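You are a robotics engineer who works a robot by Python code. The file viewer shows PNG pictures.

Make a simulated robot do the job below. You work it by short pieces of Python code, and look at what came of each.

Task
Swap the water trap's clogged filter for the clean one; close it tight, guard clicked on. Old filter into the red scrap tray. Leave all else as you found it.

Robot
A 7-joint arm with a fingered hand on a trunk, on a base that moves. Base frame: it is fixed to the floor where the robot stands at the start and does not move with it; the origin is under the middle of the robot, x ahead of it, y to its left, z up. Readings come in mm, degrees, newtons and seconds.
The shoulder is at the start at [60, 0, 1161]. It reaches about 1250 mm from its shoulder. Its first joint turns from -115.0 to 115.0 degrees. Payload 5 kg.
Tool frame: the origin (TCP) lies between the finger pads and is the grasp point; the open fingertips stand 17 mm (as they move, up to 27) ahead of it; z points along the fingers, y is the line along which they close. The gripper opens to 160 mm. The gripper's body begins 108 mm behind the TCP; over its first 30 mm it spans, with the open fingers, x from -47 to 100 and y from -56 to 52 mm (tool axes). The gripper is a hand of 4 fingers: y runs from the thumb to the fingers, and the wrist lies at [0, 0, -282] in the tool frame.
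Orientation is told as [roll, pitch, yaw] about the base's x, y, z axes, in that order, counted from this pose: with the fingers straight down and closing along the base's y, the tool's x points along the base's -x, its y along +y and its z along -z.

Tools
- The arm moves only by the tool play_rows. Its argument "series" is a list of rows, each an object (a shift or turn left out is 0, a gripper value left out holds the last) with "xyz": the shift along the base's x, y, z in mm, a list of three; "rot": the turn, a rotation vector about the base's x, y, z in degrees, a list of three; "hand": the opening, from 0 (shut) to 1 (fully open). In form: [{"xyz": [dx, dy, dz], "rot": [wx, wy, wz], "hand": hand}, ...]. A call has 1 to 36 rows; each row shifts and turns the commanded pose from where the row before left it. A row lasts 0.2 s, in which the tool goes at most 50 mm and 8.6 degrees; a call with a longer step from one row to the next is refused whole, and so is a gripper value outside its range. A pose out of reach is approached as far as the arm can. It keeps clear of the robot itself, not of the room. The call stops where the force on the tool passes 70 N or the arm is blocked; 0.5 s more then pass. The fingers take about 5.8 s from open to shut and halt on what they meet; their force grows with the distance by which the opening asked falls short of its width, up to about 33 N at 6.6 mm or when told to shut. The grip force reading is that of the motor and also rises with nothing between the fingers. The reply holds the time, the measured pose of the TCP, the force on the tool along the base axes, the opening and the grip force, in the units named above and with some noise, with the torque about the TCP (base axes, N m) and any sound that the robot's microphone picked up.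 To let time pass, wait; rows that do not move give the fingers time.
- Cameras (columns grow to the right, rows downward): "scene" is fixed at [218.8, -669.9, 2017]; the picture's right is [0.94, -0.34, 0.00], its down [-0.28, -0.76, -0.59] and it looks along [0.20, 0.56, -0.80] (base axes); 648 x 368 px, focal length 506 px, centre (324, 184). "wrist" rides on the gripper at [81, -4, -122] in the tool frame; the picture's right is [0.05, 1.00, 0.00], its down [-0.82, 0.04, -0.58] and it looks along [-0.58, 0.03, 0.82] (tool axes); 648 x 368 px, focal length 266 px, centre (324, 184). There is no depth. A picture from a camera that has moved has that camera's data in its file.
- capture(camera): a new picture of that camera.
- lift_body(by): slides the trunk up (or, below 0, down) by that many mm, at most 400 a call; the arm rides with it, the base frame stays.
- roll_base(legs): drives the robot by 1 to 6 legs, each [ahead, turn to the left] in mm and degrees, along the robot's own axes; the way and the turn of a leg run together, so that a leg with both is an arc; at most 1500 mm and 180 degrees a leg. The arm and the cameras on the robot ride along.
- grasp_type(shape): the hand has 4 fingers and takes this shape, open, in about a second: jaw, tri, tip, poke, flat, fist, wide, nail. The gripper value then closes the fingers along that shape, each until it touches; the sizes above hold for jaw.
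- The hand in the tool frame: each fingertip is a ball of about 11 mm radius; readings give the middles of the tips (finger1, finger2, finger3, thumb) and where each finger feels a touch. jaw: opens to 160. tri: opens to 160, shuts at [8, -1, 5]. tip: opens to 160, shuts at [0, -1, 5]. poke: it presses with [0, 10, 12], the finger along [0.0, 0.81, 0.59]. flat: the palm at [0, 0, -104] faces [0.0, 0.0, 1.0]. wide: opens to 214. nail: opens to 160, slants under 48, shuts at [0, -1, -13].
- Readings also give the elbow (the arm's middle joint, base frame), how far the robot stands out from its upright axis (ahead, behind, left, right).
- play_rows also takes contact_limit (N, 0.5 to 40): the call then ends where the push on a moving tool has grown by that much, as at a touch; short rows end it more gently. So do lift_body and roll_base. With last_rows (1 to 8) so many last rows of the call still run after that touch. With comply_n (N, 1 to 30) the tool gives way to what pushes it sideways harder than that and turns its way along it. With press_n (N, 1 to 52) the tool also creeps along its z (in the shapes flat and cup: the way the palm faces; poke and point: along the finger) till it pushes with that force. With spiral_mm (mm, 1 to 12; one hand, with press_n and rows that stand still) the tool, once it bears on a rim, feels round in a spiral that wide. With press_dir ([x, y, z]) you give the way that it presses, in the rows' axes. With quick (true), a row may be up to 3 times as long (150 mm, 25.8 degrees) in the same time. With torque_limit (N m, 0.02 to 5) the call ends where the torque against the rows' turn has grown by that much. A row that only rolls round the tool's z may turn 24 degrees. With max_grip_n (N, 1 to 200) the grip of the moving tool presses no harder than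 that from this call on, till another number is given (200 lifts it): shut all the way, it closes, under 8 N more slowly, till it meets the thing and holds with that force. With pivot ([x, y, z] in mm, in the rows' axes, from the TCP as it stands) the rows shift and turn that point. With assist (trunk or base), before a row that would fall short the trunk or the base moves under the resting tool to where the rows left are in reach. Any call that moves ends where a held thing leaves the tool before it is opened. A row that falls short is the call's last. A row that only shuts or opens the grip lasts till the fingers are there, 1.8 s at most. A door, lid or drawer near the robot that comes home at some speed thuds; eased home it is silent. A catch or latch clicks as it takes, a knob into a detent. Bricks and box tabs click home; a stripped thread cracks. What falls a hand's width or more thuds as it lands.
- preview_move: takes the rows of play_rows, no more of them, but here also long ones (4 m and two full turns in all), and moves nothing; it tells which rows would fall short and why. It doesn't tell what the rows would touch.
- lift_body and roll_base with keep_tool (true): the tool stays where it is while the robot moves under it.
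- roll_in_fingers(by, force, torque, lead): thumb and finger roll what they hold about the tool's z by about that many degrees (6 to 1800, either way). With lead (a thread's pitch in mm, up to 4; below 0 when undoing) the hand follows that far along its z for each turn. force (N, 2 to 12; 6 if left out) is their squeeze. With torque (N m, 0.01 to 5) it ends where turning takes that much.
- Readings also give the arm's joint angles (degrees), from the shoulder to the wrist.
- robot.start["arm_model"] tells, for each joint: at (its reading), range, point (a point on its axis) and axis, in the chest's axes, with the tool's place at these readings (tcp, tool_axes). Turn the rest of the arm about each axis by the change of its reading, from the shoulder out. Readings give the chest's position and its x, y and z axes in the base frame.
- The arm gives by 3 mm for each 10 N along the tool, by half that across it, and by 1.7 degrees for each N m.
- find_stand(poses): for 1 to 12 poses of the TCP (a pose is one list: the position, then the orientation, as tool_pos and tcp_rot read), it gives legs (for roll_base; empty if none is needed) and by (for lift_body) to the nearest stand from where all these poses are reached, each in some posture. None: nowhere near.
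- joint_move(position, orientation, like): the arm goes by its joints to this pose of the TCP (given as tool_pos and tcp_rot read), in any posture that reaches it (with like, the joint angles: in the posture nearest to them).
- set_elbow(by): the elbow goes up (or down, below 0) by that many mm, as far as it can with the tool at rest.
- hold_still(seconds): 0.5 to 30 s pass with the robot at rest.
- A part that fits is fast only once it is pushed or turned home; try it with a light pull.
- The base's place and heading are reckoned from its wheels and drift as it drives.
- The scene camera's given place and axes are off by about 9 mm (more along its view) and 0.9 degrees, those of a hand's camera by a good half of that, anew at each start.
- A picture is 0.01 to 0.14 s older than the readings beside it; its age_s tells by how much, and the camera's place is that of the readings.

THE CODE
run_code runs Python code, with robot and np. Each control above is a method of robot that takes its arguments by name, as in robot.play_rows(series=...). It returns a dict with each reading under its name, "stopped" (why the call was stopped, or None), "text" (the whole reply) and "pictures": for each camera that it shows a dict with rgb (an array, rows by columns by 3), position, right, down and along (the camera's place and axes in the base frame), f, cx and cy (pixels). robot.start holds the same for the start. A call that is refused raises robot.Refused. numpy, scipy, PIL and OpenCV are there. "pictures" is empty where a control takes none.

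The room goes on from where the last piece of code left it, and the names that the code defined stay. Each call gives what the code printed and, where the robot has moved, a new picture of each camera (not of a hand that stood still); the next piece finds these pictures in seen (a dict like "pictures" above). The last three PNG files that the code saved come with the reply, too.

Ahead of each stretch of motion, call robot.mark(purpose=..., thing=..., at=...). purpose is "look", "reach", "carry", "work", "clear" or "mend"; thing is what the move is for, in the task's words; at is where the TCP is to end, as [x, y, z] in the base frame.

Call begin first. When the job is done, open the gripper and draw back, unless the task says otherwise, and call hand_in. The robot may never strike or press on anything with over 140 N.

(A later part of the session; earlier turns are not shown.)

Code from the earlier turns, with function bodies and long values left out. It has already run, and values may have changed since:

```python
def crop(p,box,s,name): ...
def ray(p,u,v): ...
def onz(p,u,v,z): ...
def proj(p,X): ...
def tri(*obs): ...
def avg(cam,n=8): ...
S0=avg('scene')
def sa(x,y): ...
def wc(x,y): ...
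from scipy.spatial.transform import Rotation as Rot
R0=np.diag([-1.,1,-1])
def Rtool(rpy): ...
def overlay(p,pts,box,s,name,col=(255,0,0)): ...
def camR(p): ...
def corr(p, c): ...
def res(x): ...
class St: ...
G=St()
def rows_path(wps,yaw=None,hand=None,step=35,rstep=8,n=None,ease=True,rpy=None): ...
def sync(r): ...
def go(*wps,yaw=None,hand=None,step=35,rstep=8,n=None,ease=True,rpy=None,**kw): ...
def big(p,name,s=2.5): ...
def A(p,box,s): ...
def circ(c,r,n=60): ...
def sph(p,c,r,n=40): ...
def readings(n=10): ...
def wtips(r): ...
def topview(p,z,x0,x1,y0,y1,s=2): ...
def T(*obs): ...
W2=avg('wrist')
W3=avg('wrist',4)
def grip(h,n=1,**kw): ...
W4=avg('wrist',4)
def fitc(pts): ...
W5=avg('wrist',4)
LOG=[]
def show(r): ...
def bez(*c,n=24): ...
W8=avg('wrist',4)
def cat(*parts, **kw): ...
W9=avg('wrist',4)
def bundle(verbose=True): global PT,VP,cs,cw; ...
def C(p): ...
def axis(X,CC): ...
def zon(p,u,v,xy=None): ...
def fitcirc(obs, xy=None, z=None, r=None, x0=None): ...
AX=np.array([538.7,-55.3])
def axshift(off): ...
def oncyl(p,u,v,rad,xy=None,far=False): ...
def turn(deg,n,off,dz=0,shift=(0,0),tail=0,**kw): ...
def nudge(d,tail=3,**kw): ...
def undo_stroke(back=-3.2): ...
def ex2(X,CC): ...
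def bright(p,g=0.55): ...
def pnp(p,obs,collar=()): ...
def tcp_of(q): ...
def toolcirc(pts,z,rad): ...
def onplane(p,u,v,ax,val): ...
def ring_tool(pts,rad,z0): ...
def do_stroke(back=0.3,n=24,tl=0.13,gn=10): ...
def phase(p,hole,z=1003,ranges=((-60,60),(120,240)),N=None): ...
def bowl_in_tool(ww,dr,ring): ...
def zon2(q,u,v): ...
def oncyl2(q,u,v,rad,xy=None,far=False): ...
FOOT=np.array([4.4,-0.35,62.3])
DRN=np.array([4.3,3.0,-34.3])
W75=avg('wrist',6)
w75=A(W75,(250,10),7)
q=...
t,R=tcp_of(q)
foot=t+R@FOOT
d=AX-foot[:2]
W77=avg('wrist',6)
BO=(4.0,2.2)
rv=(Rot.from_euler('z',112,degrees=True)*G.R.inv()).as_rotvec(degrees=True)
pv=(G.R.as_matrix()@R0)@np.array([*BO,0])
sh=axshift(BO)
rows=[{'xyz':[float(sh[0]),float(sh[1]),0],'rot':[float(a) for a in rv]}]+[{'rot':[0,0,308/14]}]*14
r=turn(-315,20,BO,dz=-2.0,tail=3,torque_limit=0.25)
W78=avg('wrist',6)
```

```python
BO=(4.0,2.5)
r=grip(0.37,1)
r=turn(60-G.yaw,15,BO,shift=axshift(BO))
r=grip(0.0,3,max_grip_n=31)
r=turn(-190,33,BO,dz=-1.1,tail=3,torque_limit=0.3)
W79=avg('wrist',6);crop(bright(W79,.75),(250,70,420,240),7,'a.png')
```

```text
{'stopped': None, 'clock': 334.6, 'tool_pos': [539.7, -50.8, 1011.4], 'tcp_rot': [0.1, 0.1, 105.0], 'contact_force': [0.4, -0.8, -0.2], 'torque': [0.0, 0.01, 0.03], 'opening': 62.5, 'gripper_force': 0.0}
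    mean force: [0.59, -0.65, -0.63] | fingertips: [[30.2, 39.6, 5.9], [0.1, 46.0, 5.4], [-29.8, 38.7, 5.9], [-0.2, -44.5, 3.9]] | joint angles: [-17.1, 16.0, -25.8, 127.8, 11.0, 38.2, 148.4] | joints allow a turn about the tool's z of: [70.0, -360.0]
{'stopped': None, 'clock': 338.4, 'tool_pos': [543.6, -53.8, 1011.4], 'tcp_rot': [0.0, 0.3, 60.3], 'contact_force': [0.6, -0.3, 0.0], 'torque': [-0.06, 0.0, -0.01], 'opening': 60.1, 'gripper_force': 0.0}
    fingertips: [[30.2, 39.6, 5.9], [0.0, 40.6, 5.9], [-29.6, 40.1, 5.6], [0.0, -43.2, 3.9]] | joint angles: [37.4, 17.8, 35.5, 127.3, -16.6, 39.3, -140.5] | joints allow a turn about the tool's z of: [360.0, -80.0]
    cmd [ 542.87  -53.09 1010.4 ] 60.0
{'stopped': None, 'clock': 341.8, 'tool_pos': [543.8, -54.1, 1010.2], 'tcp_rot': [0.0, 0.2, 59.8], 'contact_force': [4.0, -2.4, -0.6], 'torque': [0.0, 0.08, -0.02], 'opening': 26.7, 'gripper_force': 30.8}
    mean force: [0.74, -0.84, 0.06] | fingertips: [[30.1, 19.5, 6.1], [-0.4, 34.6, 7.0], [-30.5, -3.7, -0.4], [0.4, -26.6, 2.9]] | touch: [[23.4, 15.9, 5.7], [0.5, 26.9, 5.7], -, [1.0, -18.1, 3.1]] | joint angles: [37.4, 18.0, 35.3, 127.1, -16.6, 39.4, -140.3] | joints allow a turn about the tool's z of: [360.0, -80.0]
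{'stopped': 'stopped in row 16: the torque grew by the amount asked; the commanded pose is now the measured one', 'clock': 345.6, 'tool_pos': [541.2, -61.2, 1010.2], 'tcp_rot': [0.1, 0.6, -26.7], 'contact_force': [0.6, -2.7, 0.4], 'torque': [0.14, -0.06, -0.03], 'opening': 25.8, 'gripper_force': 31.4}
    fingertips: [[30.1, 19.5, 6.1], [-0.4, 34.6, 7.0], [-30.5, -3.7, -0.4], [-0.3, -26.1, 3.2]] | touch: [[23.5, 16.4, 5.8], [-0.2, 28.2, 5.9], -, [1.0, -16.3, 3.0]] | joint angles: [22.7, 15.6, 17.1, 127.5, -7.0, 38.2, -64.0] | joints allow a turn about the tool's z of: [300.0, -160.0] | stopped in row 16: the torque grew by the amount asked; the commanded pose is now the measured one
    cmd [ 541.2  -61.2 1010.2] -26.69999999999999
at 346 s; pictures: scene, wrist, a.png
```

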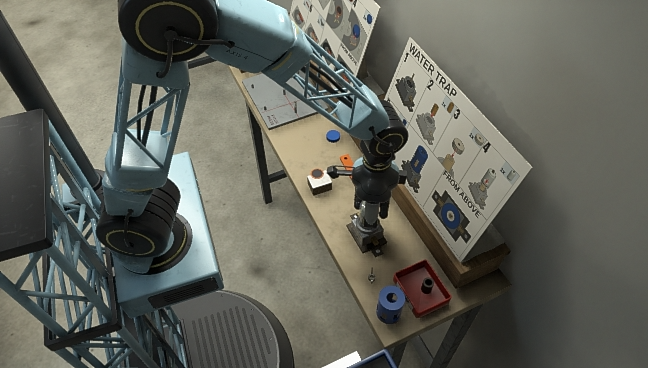

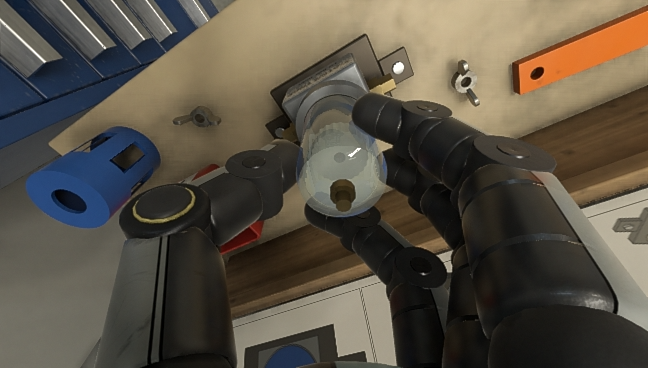

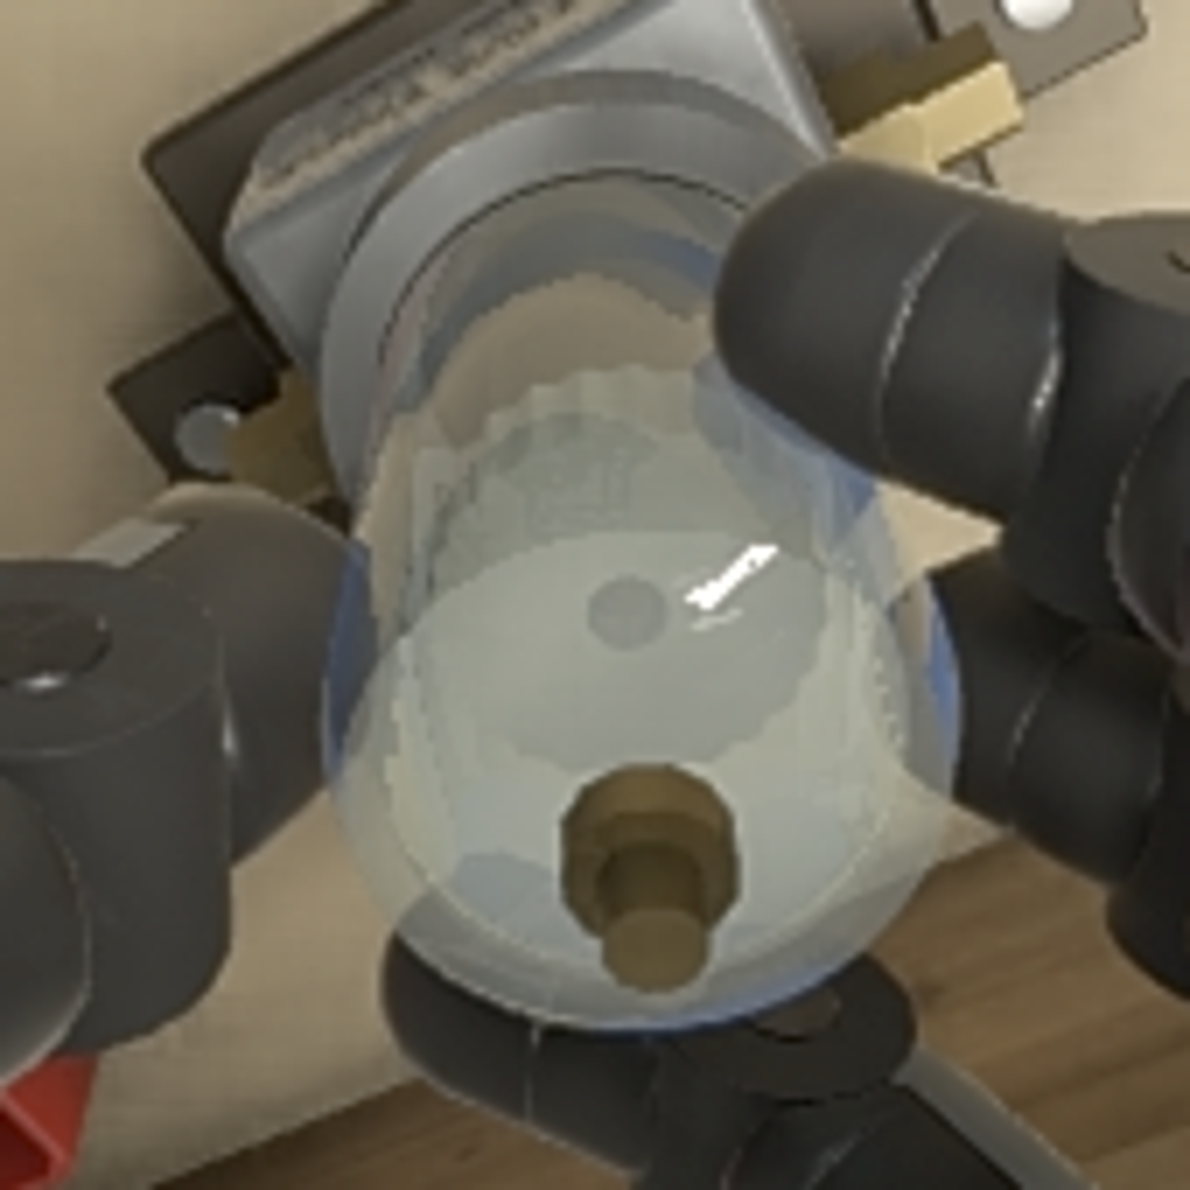

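```python
robot.mark(purpose='work',thing='water trap bowl',at=[541,-61,1010])
r=turn(-24,16,(4,5.5),dz=-0.1,tail=3,torque_limit=0.7)
print(r['text'])
```

```text
{'stopped': 'stopped in row 10: the torque grew by the amount asked; the commanded pose is now the measured one', 'clock': 349.6, 'tool_pos': [538.3, -61.9, 1009.2], 'tcp_rot': [0.2, 0.6, -38.8], 'contact_force': [-1.3, -2.0, 0.2], 'torque': [0.07, -0.04, 0.33], 'opening': 26.0, 'gripper_force': 30.9}
    fingertips: [[30.5, 17.8, 6.2], [0.3, 35.9, 6.1], [-30.5, -3.7, -0.4], [-0.3, -26.1, 3.2]] | touch: [[22.8, 16.3, 5.9], [1.7, 28.9, 6.0], -, [2.1, -17.2, 2.7]] | joint angles: [20.9, 15.3, 14.8, 127.7, -5.5, 38.0, -53.4] | joints allow a turn about the tool's z of: [290.0, -180.0] | stopped in row 10: the torque grew by the amount asked; the commanded pose is now the measured one
    cmd [ 538.3  -61.9 1009.2] -38.80000000000001
clock: 349.6
tool_pos: [538.3, -61.9, 1009.2]
tcp_rot: [0.2, 0.6, -38.8]
contact_force: [-1.3, -2.0, 0.2]
torque: [0.07, -0.04, 0.33]
opening: 26.0
gripper_force: 30.9
shape: jaw
fingertips: [[30.5, 17.8, 6.2], [0.3, 35.9, 6.1], [-30.5, -3.7, -0.4], [-0.3, -26.1, 3.2]]
touch: [[22.8, 16.3, 5.9], [1.7, 28.9, 6.0], -, [2.1, -17.2, 2.7]]
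joint angles: [20.9, 15.3, 14.8, 127.7, -5.5, 38.0, -53.4]
elbow: [224.0, -50.7, 1631.2]
joints allow a turn about the tool's z of: [290.0, -180.0]
trunk travel left (down, up): [-514.0, 476.0]
robot x, y, heading: [1.9, 0.5, -0.0]
stands out: [607.0, 310.0, 350.0, 350.0]
chest position: [0.3, -0.3, 1158.9]
chest axes: [[1.0, 0.0001, 0.0], [-0.0001, 1.0, 0.0001], [0.0, -0.0001, 1.0]]
stopped in row 10: the torque grew by the amount asked; the commanded pose is now the measured one
at 350 s; pictures: scene, wrist
```

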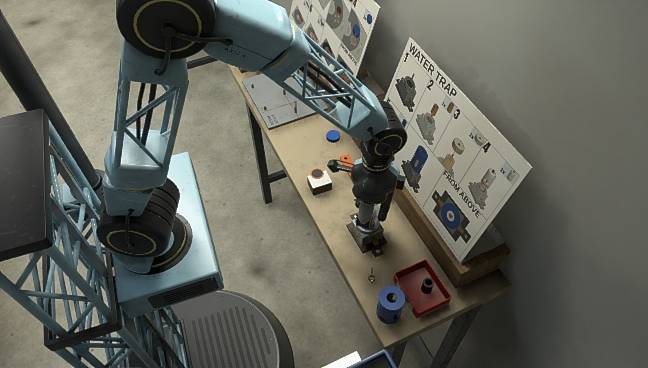

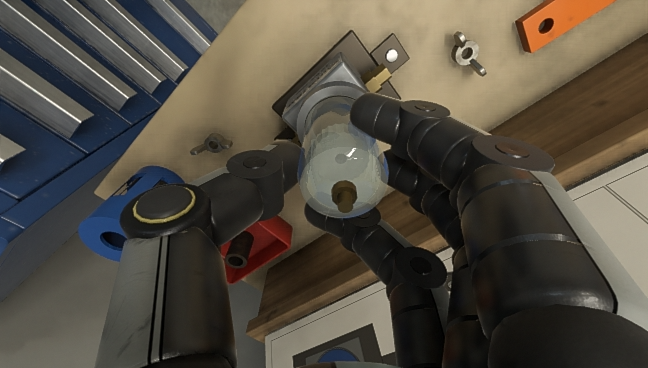

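```python
WB0=seen['wrist']
r=turn(-5,6,(4,5.5),tail=3,torque_limit=0.75)
print(r['text'])
```

```text
{'stopped': None, 'clock': 352.7, 'tool_pos': [536.1, -62.4, 1009.6], 'tcp_rot': [0.2, 0.6, -43.2], 'contact_force': [-2.6, -3.6, 0.6], 'torque': [0.01, -0.02, 0.81], 'opening': 26.0, 'gripper_force': 30.9}
    mean force: [-2.88, -3.54, 0.08] | fingertips: [[29.7, 17.4, 5.9], [0.3, 35.9, 6.1], [-30.5, -3.7, -0.4], [-0.3, -26.1, 3.2]] | touch: [[22.8, 15.1, 4.8], [2.2, 29.3, 6.1], -, [1.6, -16.6, 2.5]] | joint angles: [20.2, 15.1, 14.0, 127.9, -5.0, 38.0, -49.6] | joints allow a turn about the tool's z of: [290.0, -180.0]
    cmd [ 537.71  -61.85 1009.2 ] -43.80000000000001
clock: 352.7
tool_pos: [536.1, -62.4, 1009.6]
tcp_rot: [0.2, 0.6, -43.2]
contact_force: [-2.6, -3.6, 0.6]
mean force: [-2.88, -3.54, 0.08]
torque: [0.01, -0.02, 0.81]
opening: 26.0
gripper_force: 30.9
shape: jaw
fingertips: [[29.7, 17.4, 5.9], [0.3, 35.9, 6.1], [-30.5, -3.7, -0.4], [-0.3, -26.1, 3.2]]
touch: [[22.8, 15.1, 4.8], [2.2, 29.3, 6.1], -, [1.6, -16.6, 2.5]]
joint angles: [20.2, 15.1, 14.0, 127.9, -5.0, 38.0, -49.6]
elbow: [221.4, -48.7, 1631.0]
joints allow a turn about the tool's z of: [290.0, -180.0]
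trunk travel left (down, up): [-514.0, 476.0]
robot x, y, heading: [1.9, 0.5, -0.0]
stands out: [607.0, 310.0, 350.0, 350.0]
chest position: [0.3, -0.4, 1158.9]
chest axes: [[1.0, 0.0, 0.0], [0.0, 1.0, 0.0002], [0.0, -0.0002, 1.0]]
at 353 s; pictures: scene, wrist
```

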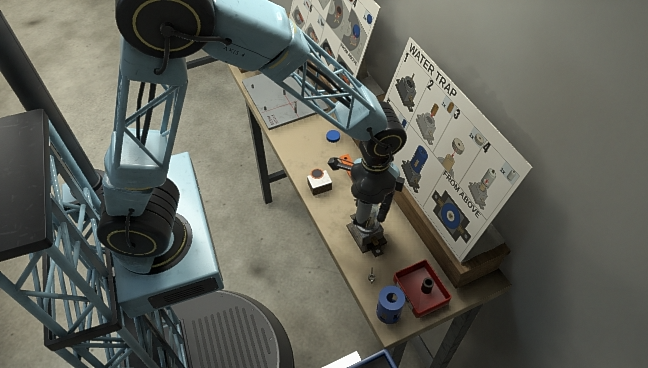

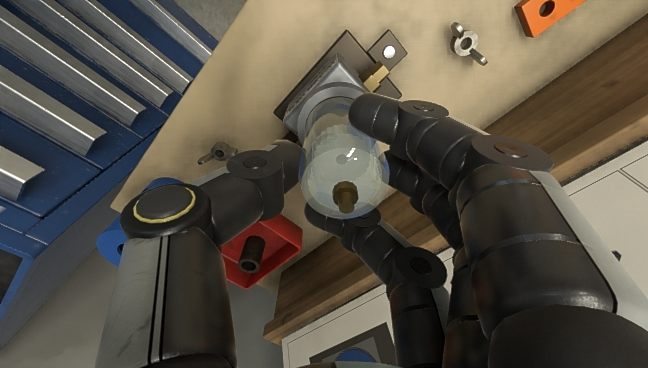

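```python
from PIL import Image
WB1=avg('wrist',6)
def cr(p,box,s,g=0.6):
    a=np.asarray(p['rgb']).astype(float)
    a=(255*(a/255)**g).clip(0,255).astype(np.uint8)
    im=Image.fromarray(a).crop(box);return im.resize((im.width*s,im.height*s),Image.BICUBIC)
box=(290,110,400,225)
a=cr(WB0,box,7);b=cr(WB1,box,7)
o=Image.new('RGB',(a.width*2,a.height));o.paste(a,(0,0));o.paste(b,(a.width,0));o.save('cmp.png')
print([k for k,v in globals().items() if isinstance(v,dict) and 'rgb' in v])
print(len(LOG))
```

```text
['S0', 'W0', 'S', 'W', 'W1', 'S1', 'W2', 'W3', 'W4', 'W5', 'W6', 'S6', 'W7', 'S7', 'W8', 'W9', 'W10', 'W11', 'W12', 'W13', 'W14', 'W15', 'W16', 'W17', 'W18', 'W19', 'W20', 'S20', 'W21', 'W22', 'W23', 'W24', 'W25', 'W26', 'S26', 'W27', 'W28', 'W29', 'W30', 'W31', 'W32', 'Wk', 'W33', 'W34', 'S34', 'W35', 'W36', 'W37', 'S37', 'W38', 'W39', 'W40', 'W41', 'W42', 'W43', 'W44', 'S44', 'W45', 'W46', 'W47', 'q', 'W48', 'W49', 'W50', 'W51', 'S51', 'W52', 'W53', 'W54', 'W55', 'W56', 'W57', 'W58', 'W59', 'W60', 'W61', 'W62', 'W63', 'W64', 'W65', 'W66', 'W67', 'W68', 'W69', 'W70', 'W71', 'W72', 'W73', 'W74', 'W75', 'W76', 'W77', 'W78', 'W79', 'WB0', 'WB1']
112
at 353 s; pictures: cmp.png
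```

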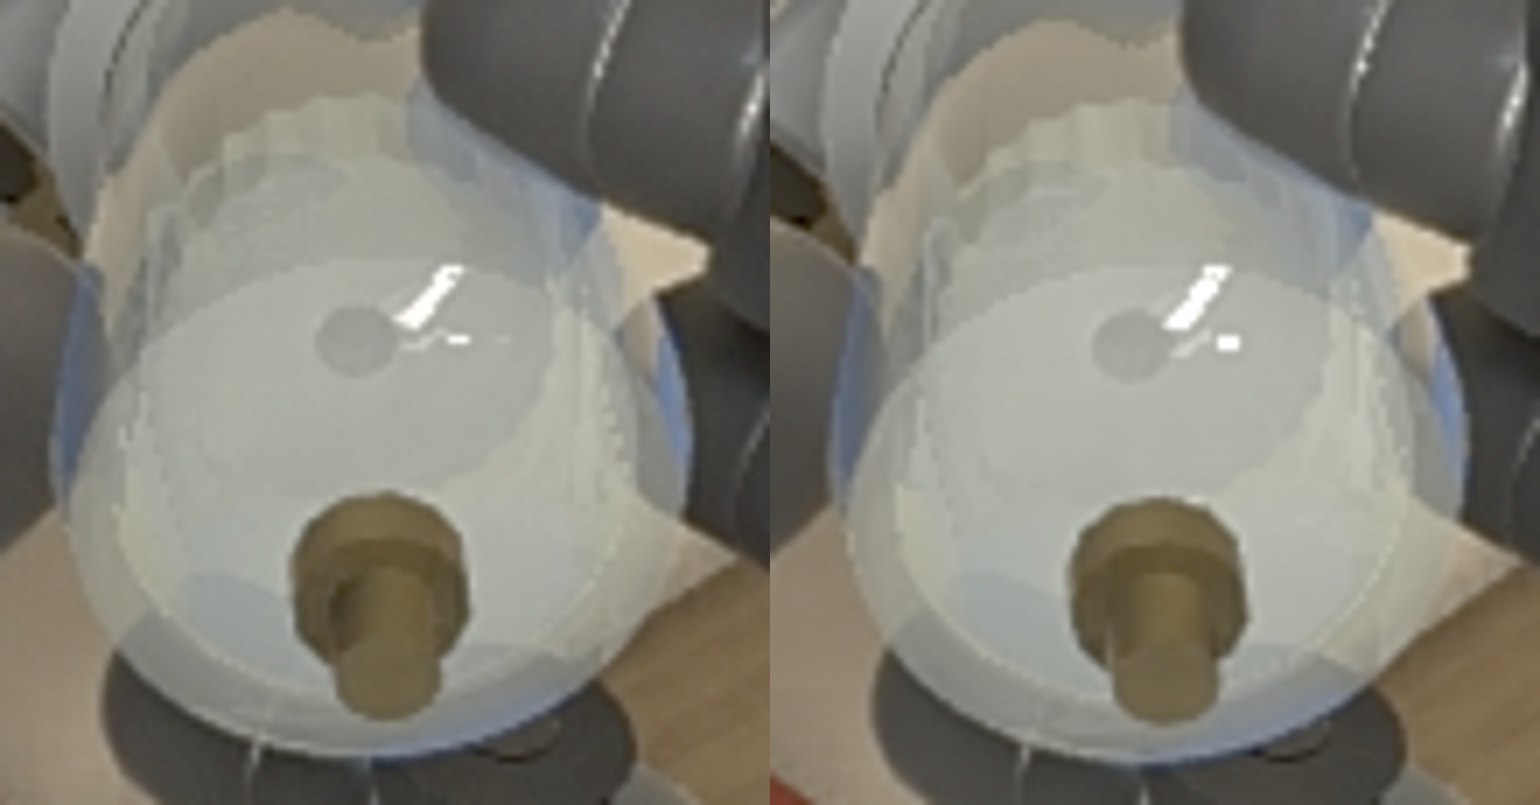

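```python
r=turn(-5,6,(4,5.5),tail=3,torque_limit=0.27)
print(r['text'])
WB2=avg('wrist',6)
a=cr(WB1,box,7);b=cr(WB2,box,7)
o=Image.new('RGB',(a.width*2,a.height));o.paste(a,(0,0));o.paste(b,(a.width,0));o.save('cmp.png')
```

```text
{'stopped': None, 'clock': 354.6, 'tool_pos': [534.1, -60.7, 1008.8], 'tcp_rot': [0.0, 0.6, -48.9], 'contact_force': [-7.5, 0.8, -1.2], 'torque': [0.04, 0.04, 0.38], 'opening': 26.0, 'gripper_force': 31.6}
    mean force: [-7.05, 0.77, 0.18] | fingertips: [[30.2, 14.5, 5.0], [0.3, 35.9, 6.1], [-29.8, -3.7, -1.2], [-0.3, -26.1, 3.2]] | touch: [[23.0, 13.8, 4.4], [1.6, 28.6, 6.0], [-20.6, 8.3, -8.3], [-1.0, -16.0, 3.4]] | joint angles: [19.1, 14.9, 12.8, 128.1, -4.6, 37.8, -44.1] | joints allow a turn about the tool's z of: [280.0, -190.0]
    cmd [ 537.13  -61.74 1009.2 ] -48.80000000000001
clock: 354.6
tool_pos: [534.1, -60.7, 1008.8]
tcp_rot: [0.0, 0.6, -48.9]
contact_force: [-7.5, 0.8, -1.2]
mean force: [-7.05, 0.77, 0.18]
torque: [0.04, 0.04, 0.38]
opening: 26.0
gripper_force: 31.6
shape: jaw
fingertips: [[30.2, 14.5, 5.0], [0.3, 35.9, 6.1], [-29.8, -3.7, -1.2], [-0.3, -26.1, 3.2]]
touch: [[23.0, 13.8, 4.4], [1.6, 28.6, 6.0], [-20.6, 8.3, -8.3], [-1.0, -16.0, 3.4]]
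joint angles: [19.1, 14.9, 12.8, 128.1, -4.6, 37.8, -44.1]
elbow: [222.5, -47.9, 1631.6]
joints allow a turn about the tool's z of: [280.0, -190.0]
trunk travel left (down, up): [-514.0, 476.0]
robot x, y, heading: [1.9, 0.5, -0.0]
stands out: [607.0, 310.0, 350.0, 350.0]
chest position: [-0.6, 0.8, 1159.0]
chest axes: [[1.0, 0.0001, 0.0003], [-0.0001, 1.0, -0.0001], [-0.0003, 0.0001, 1.0]]
at 355 s; pictures: scene, wrist, cmp.png
```

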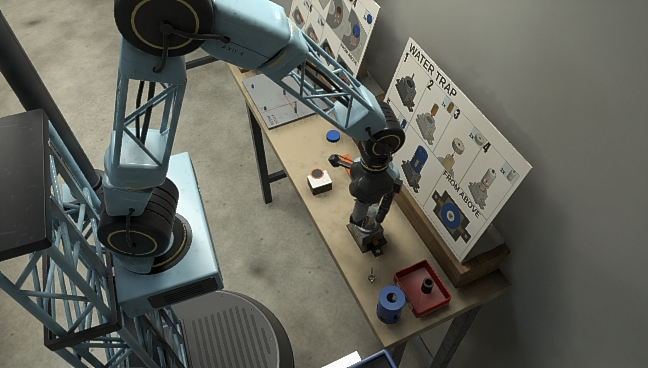

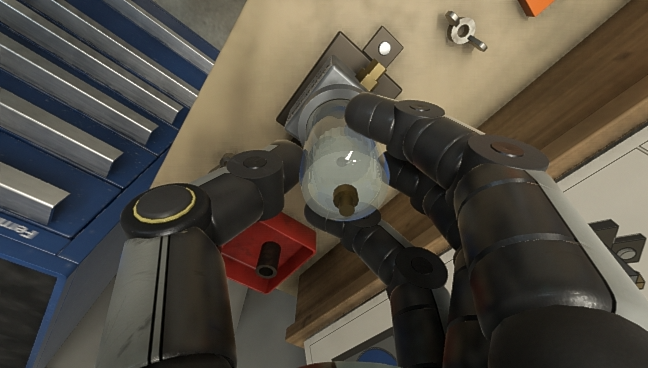

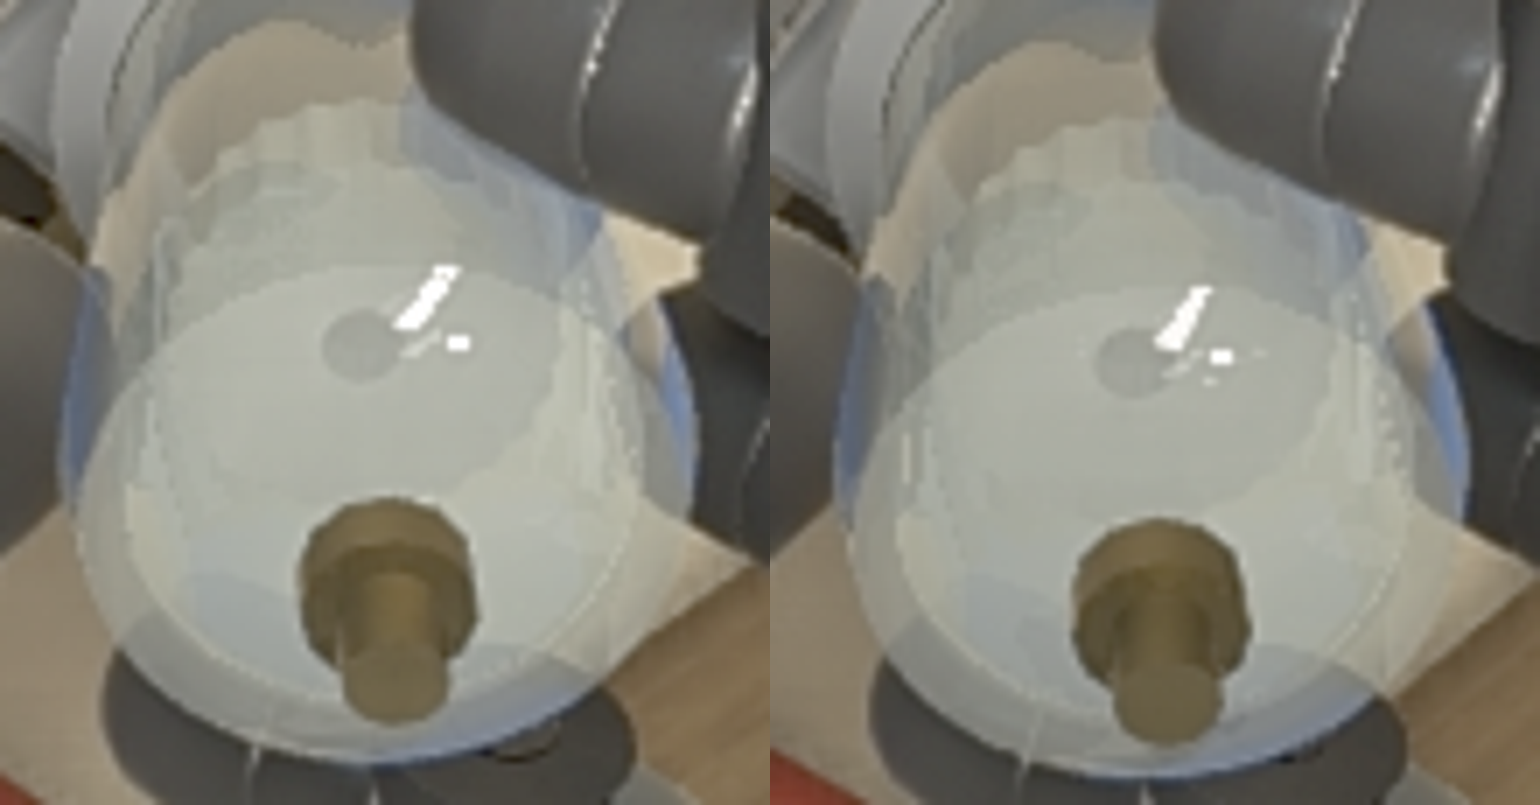

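```python
print(fitc([[23.0, 13.8, 4.4], [1.6, 28.6, 6.0], [-20.6, 8.3, -8.3], [-1.0, -16.0, 3.4]]))
r=turn(-6,7,(1.6,6.2),shift=(-2.6,0.8),tail=3,torque_limit=0.62)
print(r['text'])
WB3=avg('wrist',6)
a=cr(WB2,box,7);b=cr(WB3,box,7)
o=Image.new('RGB',(a.width*2,a.height));o.paste(a,(0,0));o.paste(b,(a.width,0));o.save('cmp.png')
```

```text
(array([ 1.81,  6.22, 22.45]), array([ 0.06, -0.07,  0.06, -0.05]))
{'stopped': None, 'clock': 356.7, 'tool_pos': [532.7, -59.8, 1009.9], 'tcp_rot': [0.0, 0.8, -54.7], 'contact_force': [-2.0, 0.0, 0.2], 'torque': [0.03, 0.05, 0.6], 'opening': 24.2, 'gripper_force': 31.5}
    mean force: [-1.24, -0.02, 0.36] | fingertips: [[29.6, 12.8, 4.5], [-0.1, 37.9, 5.8], [-30.1, -3.4, -0.6], [0.2, -25.1, 2.7]] | touch: [[22.9, 13.7, 3.7], [0.1, 29.4, 6.4], [-22.5, 8.1, -5.7], [0.4, -15.0, 3.8]] | joint angles: [18.2, 14.7, 11.8, 128.3, -3.9, 37.8, -39.1] | joints allow a turn about the tool's z of: [280.0, -190.0]
    cmd [ 533.99  -60.53 1009.2 ] -54.80000000000001
clock: 356.7
tool_pos: [532.7, -59.8, 1009.9]
tcp_rot: [0.0, 0.8, -54.7]
contact_force: [-2.0, 0.0, 0.2]
mean force: [-1.24, -0.02, 0.36]
torque: [0.03, 0.05, 0.6]
opening: 24.2
gripper_force: 31.5
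shape: jaw
fingertips: [[29.6, 12.8, 4.5], [-0.1, 37.9, 5.8], [-30.1, -3.4, -0.6], [0.2, -25.1, 2.7]]
touch: [[22.9, 13.7, 3.7], [0.1, 29.4, 6.4], [-22.5, 8.1, -5.7], [0.4, -15.0, 3.8]]
joint angles: [18.2, 14.7, 11.8, 128.3, -3.9, 37.8, -39.1]
elbow: [223.1, -42.2, 1630.9]
joints allow a turn about the tool's z of: [280.0, -190.0]
trunk travel left (down, up): [-514.0, 476.0]
robot x, y, heading: [1.9, 0.5, -0.0]
stands out: [607.0, 310.0, 350.0, 350.0]
chest position: [-0.2, 0.7, 1159.0]
chest axes: [[1.0, 0.0, -0.0001], [0.0, 1.0, 0.0], [0.0001, 0.0, 1.0]]
at 357 s; pictures: scene, wrist, cmp.png
```

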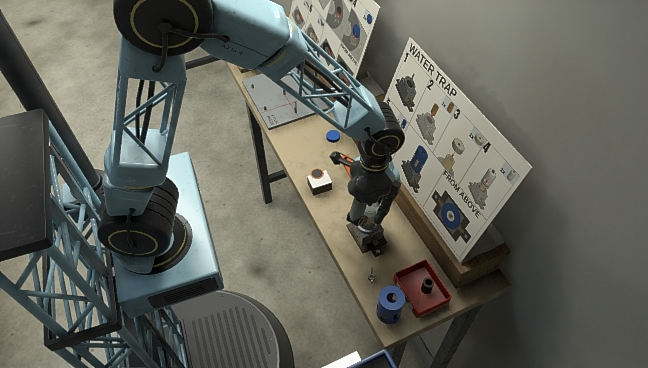

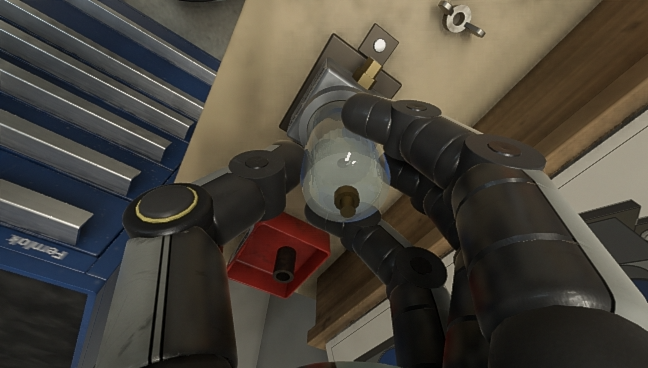

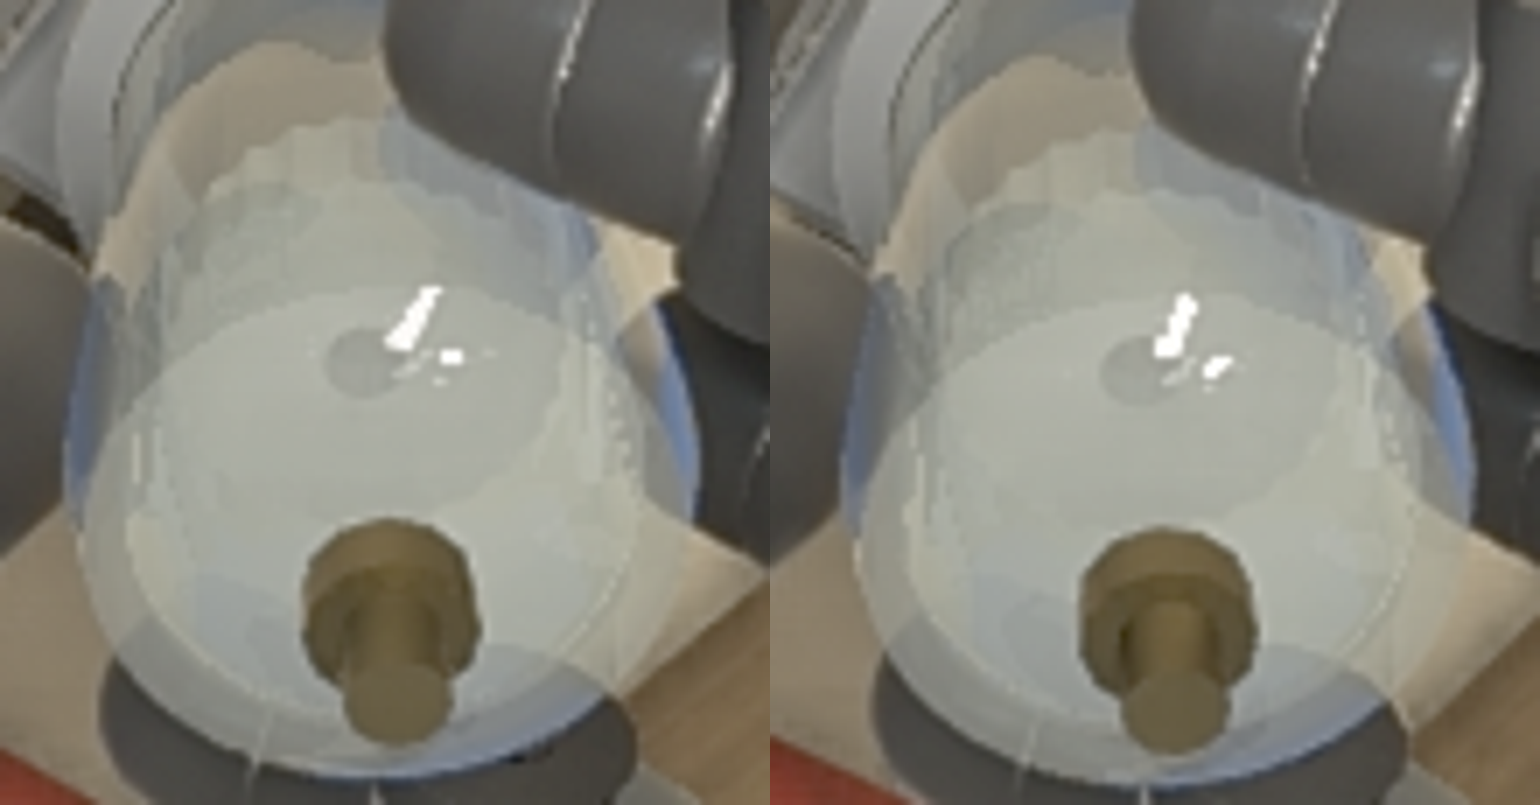

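```python
robot.mark(purpose='clear',thing='water trap bowl',at=[533,-60,1080])
sync(r)
r=grip(0.47)
robot.mark(purpose='reach',thing='guard',at=[506.4,-262,959.5])
p0=G.pos.copy()
rows=cat(dict(wps=[p0+[0,0,50]],n=3,ease=False),
         dict(bez=[p0+[0,0,110],[506.4,-262,1130],[506.4,-262,1015]],n=12,rpy=[0,0,0]))
pp=p0.copy()
for w in rows:
    pp=pp+w['xyz'];print(pp.round(1),np.round(w.get('rot',[0,0,0]),1),w.get('hand'))
```

```text
{'stopped': None, 'clock': 358.6, 'tool_pos': [532.8, -59.6, 1010.0], 'tcp_rot': [0.2, 0.7, -55.6], 'contact_force': [0.1, -0.4, -0.3], 'torque': [-0.03, 0.0, -0.01], 'opening': 79.0, 'gripper_force': 0.0}
    mean force: [-1.3, -0.07, -0.64] | fingertips: [[29.4, 48.3, 7.0], [0.2, 60.1, 6.1], [-30.0, 47.6, 6.2], [0.5, -50.0, 3.9]] | joint angles: [18.0, 14.7, 11.6, 128.4, -3.8, 37.7, -38.2] | joints allow a turn about the tool's z of: [280.0, -190.0]
[ 532.7  -59.8 1026.6] [0. 0. 0.] None
[ 532.7  -59.8 1043.2] [0. 0. 0.] None
[ 532.7  -59.8 1059.9] [0. 0. 0.] None
[ 532.3  -62.6 1071.2] [-0.  -0.   2.4] None
[ 530.9  -73.4 1084.2] [-0.  -0.   3.5] None
[ 528.5  -92.3 1094.7] [-0.  -0.1  4.4] None
[ 525.3 -117.  1101.3] [-0.  -0.1  5.2] None
[ 521.6 -145.2 1103.7] [-0.  -0.1  5.8] None
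[ 517.7 -174.8 1101.3] [-0.  -0.1  6.1] None
[ 514.  -203.5 1093.5] [-0.  -0.1  6.1] None
[ 510.8 -228.5 1080.3] [-0.  -0.1  5.8] None
[ 508.4 -246.9 1062.5] [-0.  -0.1  5.2] None
[ 507.  -257.1 1043.3] [-0.  -0.1  4.4] None
[ 506.5 -261.1 1026.7] [-0.  -0.   3.5] None
[ 506.4 -262.  1015. ] [-0.  -0.   2.4] None
at 359 s; pictures: scene, wrist
```

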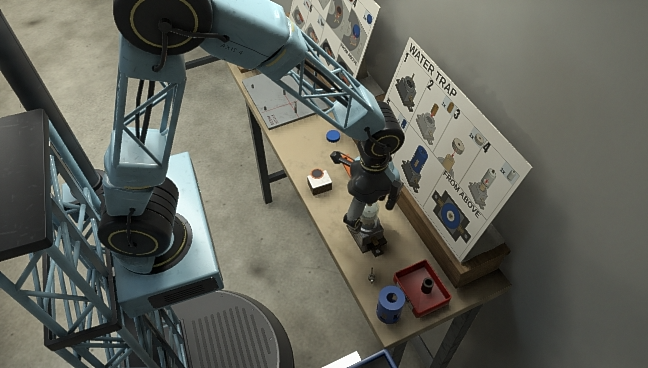

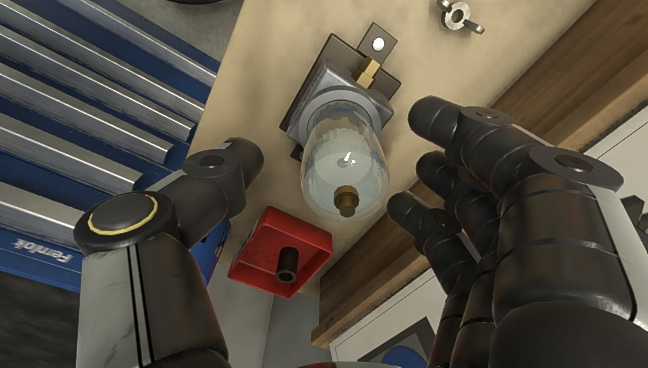

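```python
WB4=avg('wrist',8)
r=robot.play_rows(series=rows);show(r)
WG0=avg('wrist',8)
```

```text
{'stopped': None, 'clock': 362.1, 'tool_pos': [508.6, -263.7, 1014.2], 'tcp_rot': [0.1, -0.3, -1.1], 'contact_force': [-0.2, 0.3, 0.4], 'torque': [0.02, -0.03, -0.02], 'opening': 75.6, 'gripper_force': 0.0}
    fingertips: [[29.4, 48.3, 7.0], [-0.2, 48.9, 5.7], [-30.0, 47.6, 6.2], [0.5, -50.0, 3.9]] | joint angles: [38.3, 17.6, 8.9, 122.9, -3.9, 39.6, -115.7] | joints allow a turn about the tool's z of: [350.0, -110.0]
at 362 s; pictures: scene, wrist
```

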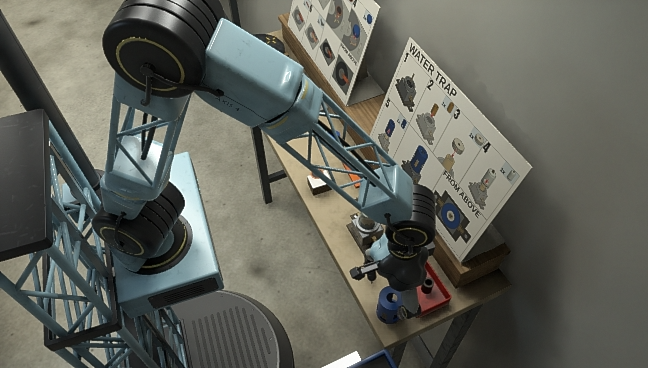

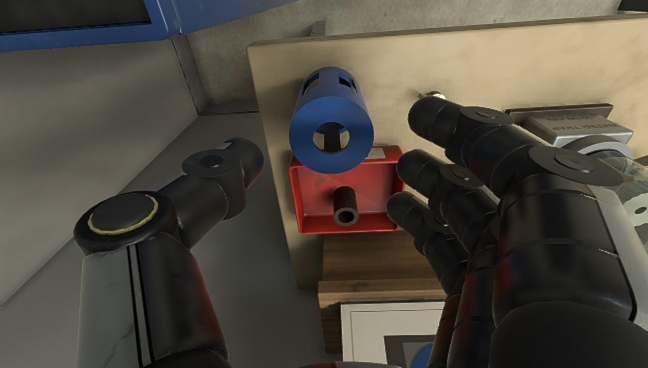

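```python
G.pos=G.pos+[1.29,-0.73,-0.7]; G.R=Rot.from_euler('xyz',[0.2,-0.2,-0.1],degrees=True);G.yaw=-0.1
q=C(bright(WG0,0.7))
overlay(q,np.r_[circ([508.4,-262.3,980],27.5,40),circ([508.4,-262.3,980],12,20),circ([508.4,-262.3,900.5],27.5,40)],(260,50,410,190),6,'g1.png')
ims=[Image.fromarray(bright(w,0.7)['rgb']).crop((180,20,480,280)).resize((750,650),Image.BICUBIC) for w in (W2,W3,W4,W5,W8,W9)]
o=Image.new('RGB',(2250,1300))
for i,m in enumerate(ims): o.paste(m,((i%3)*750,(i//3)*650))
o.save('g2.png')
crop(S0,(370,30,540,270),5,'g3.png')
```

```text
at 362 s; pictures: g1.png, g3.png
```

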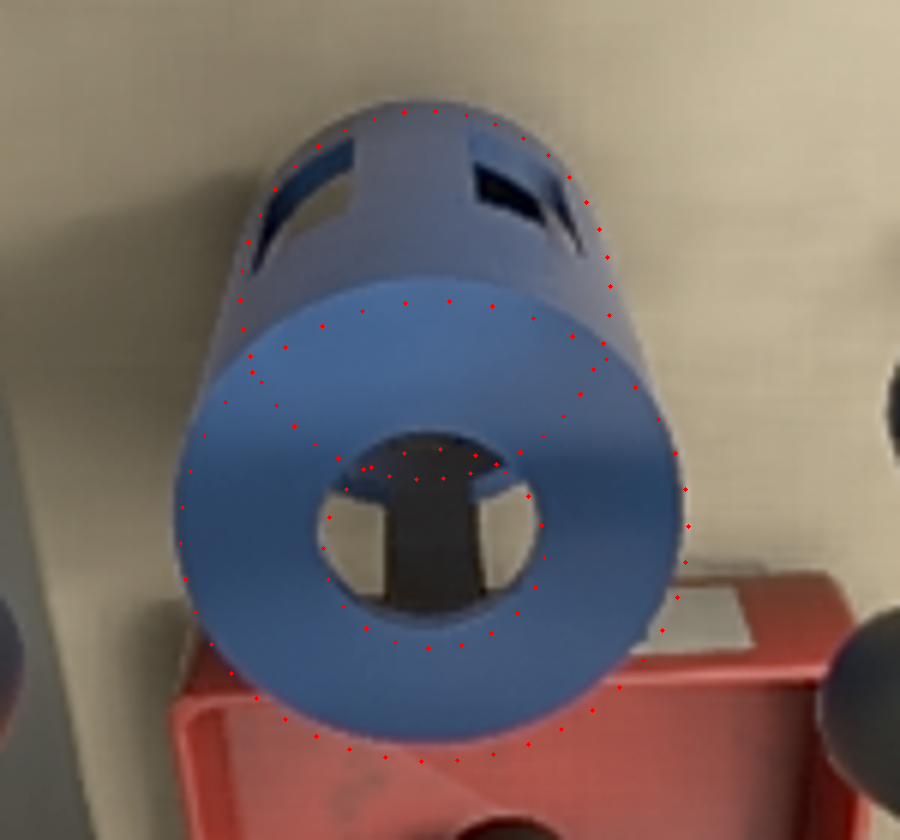

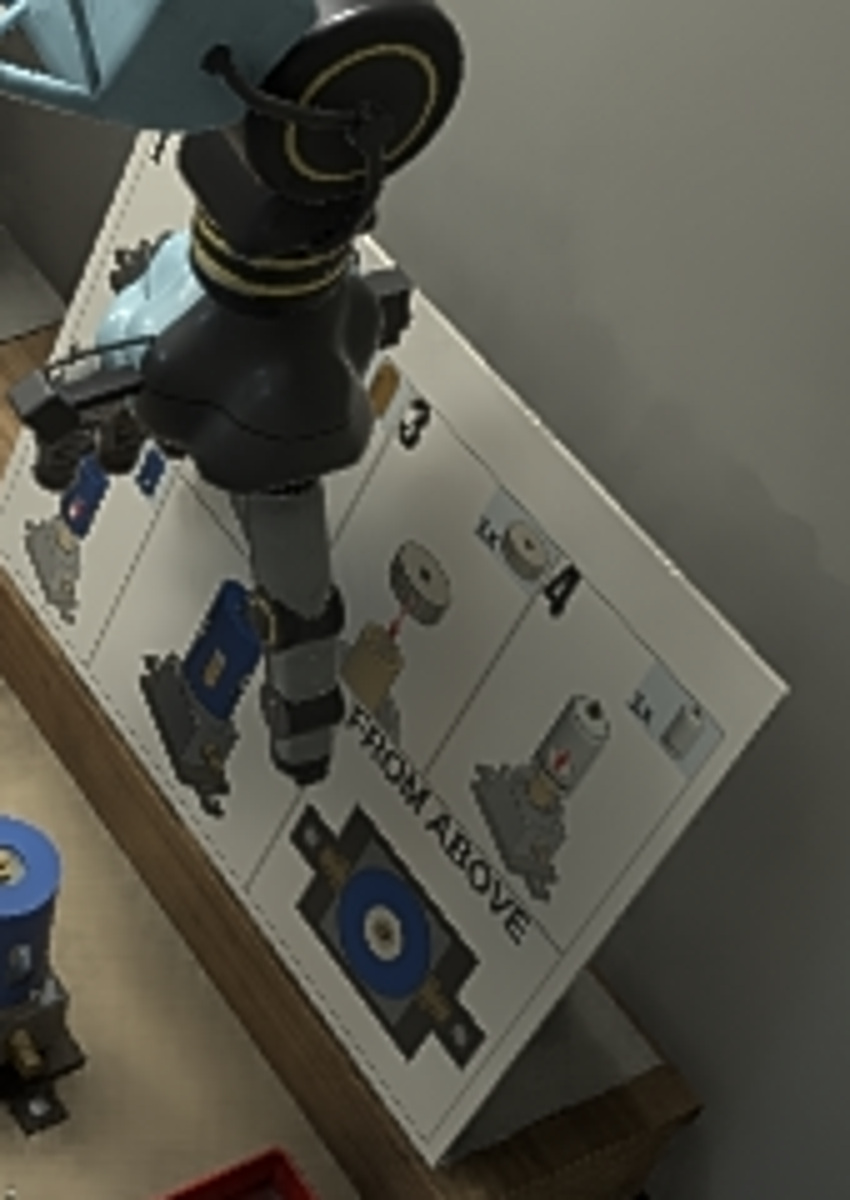

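```python
a=A(WG0,(260,50),6)
pts=[a(430,276),a(174,520),a(684,515),a(425,743),a(250,672),a(610,665),a(250,338),a(610,337)]
q=C(WG0)
for z in (978.5,980,981):
    P_=np.array([onz(q,u,v,z) for _,u,v in pts]);print(z,fitc(P_))
P_=np.array([onz(q,u,v,900.5) for _,u,v in [a(425,100)]]);print(P_)
ims=[Image.fromarray(bright(w,0.7)['rgb']).crop((200,30,460,270)).resize((520,480),Image.BICUBIC) for w in (W2,W3,W4,W5,W8,W9)]
o=Image.new('RGB',(1560,960))
for i,m in enumerate(ims): o.paste(m,((i%3)*520,(i//3)*480))
o.save('g2.png')
```

```text
978.5 (array([ 506.28, -262.99,   27.61]), array([-0.31, -0.04,  0.04,  0.46, -0.29, -0.34,  0.26,  0.22]))
980 (array([ 505.54, -263.05,   27.35]), array([-0.31, -0.03,  0.04,  0.45, -0.28, -0.34,  0.26,  0.22]))
981 (array([ 505.05, -263.08,   27.17]), array([-0.31, -0.03,  0.04,  0.45, -0.28, -0.34,  0.25,  0.22]))
[[ 479.53 -263.78  900.5 ]]
at 362 s; pictures: g2.png
```

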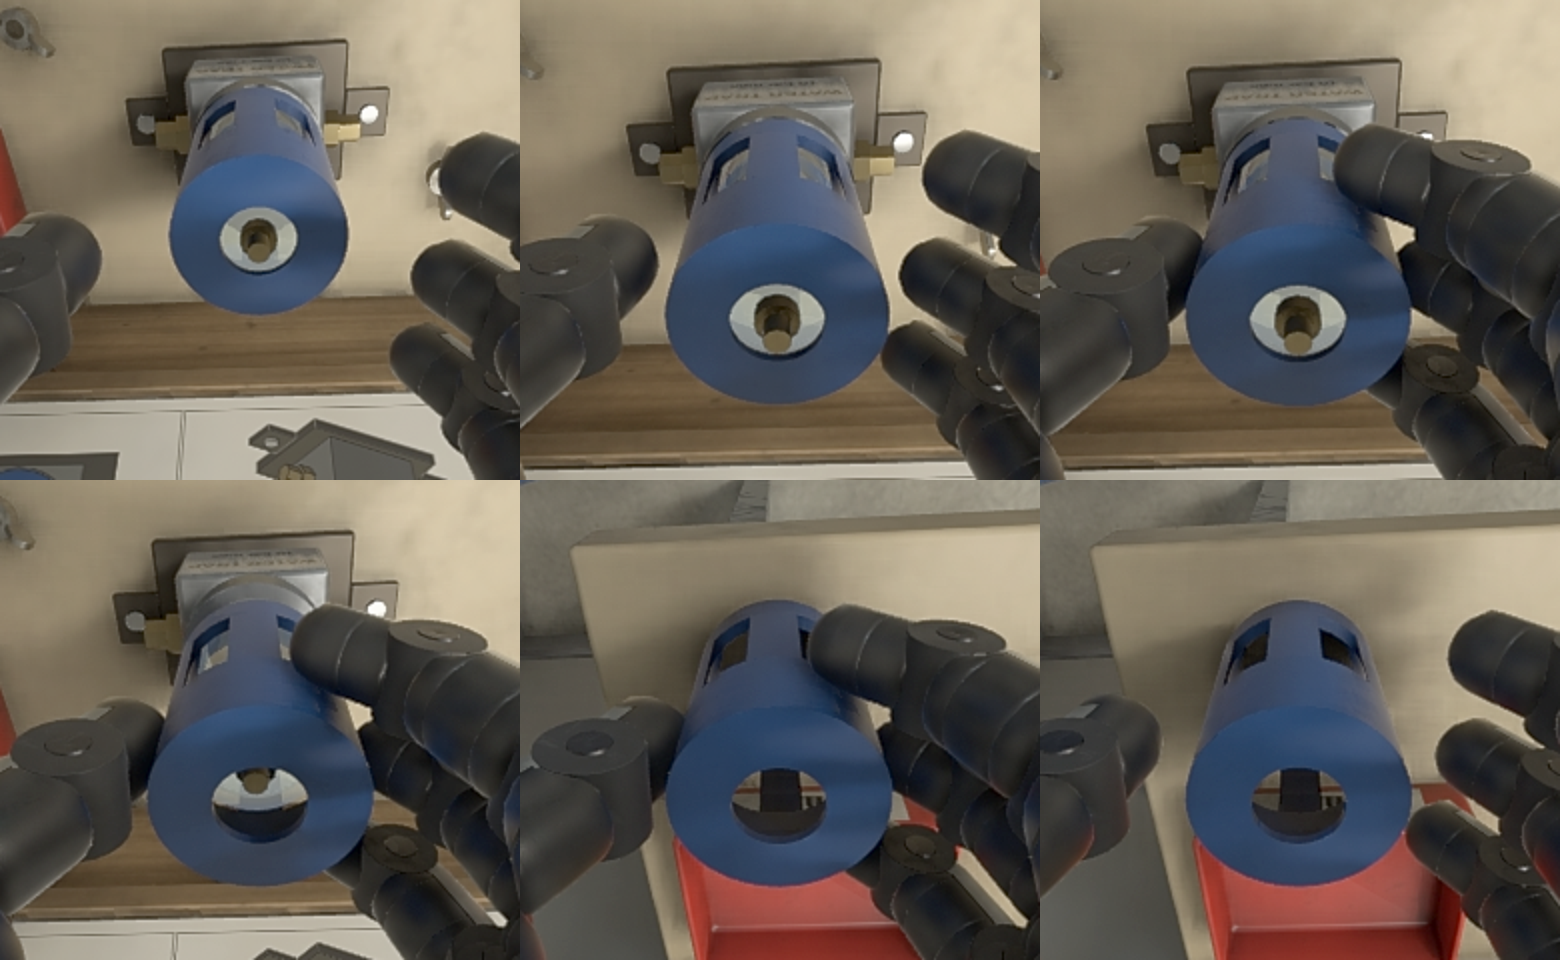

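```python
r=go([505.3,-262.0,959.3],rpy=[0,0,0],n=5)
WG1=avg('wrist',8)
ims=[Image.fromarray(bright(w,0.7)['rgb']).crop((250,70,410,250)).resize((800,900),Image.BICUBIC) for w in (W9,WG1)]
o=Image.new('RGB',(1600,900))
for i,m in enumerate(ims): o.paste(m,(i*800,0))
o.save('g2.png')
```

```text
{'stopped': None, 'clock': 363.6, 'tool_pos': [504.6, -260.7, 959.6], 'tcp_rot': [-0.4, 0.0, -1.1], 'contact_force': [-0.3, 0.7, 0.0], 'torque': [0.01, 0.01, 0.03], 'opening': 75.6, 'gripper_force': 0.0}
    fingertips: [[29.4, 48.3, 7.0], [-0.2, 48.9, 5.7], [-30.0, 47.6, 6.2], [0.5, -50.0, 3.9]] | joint angles: [37.0, 22.3, 7.8, 125.0, -5.9, 32.9, -113.7] | joints allow a turn about the tool's z of: [350.0, -110.0]
at 364 s; pictures: scene, wrist, g2.png
```

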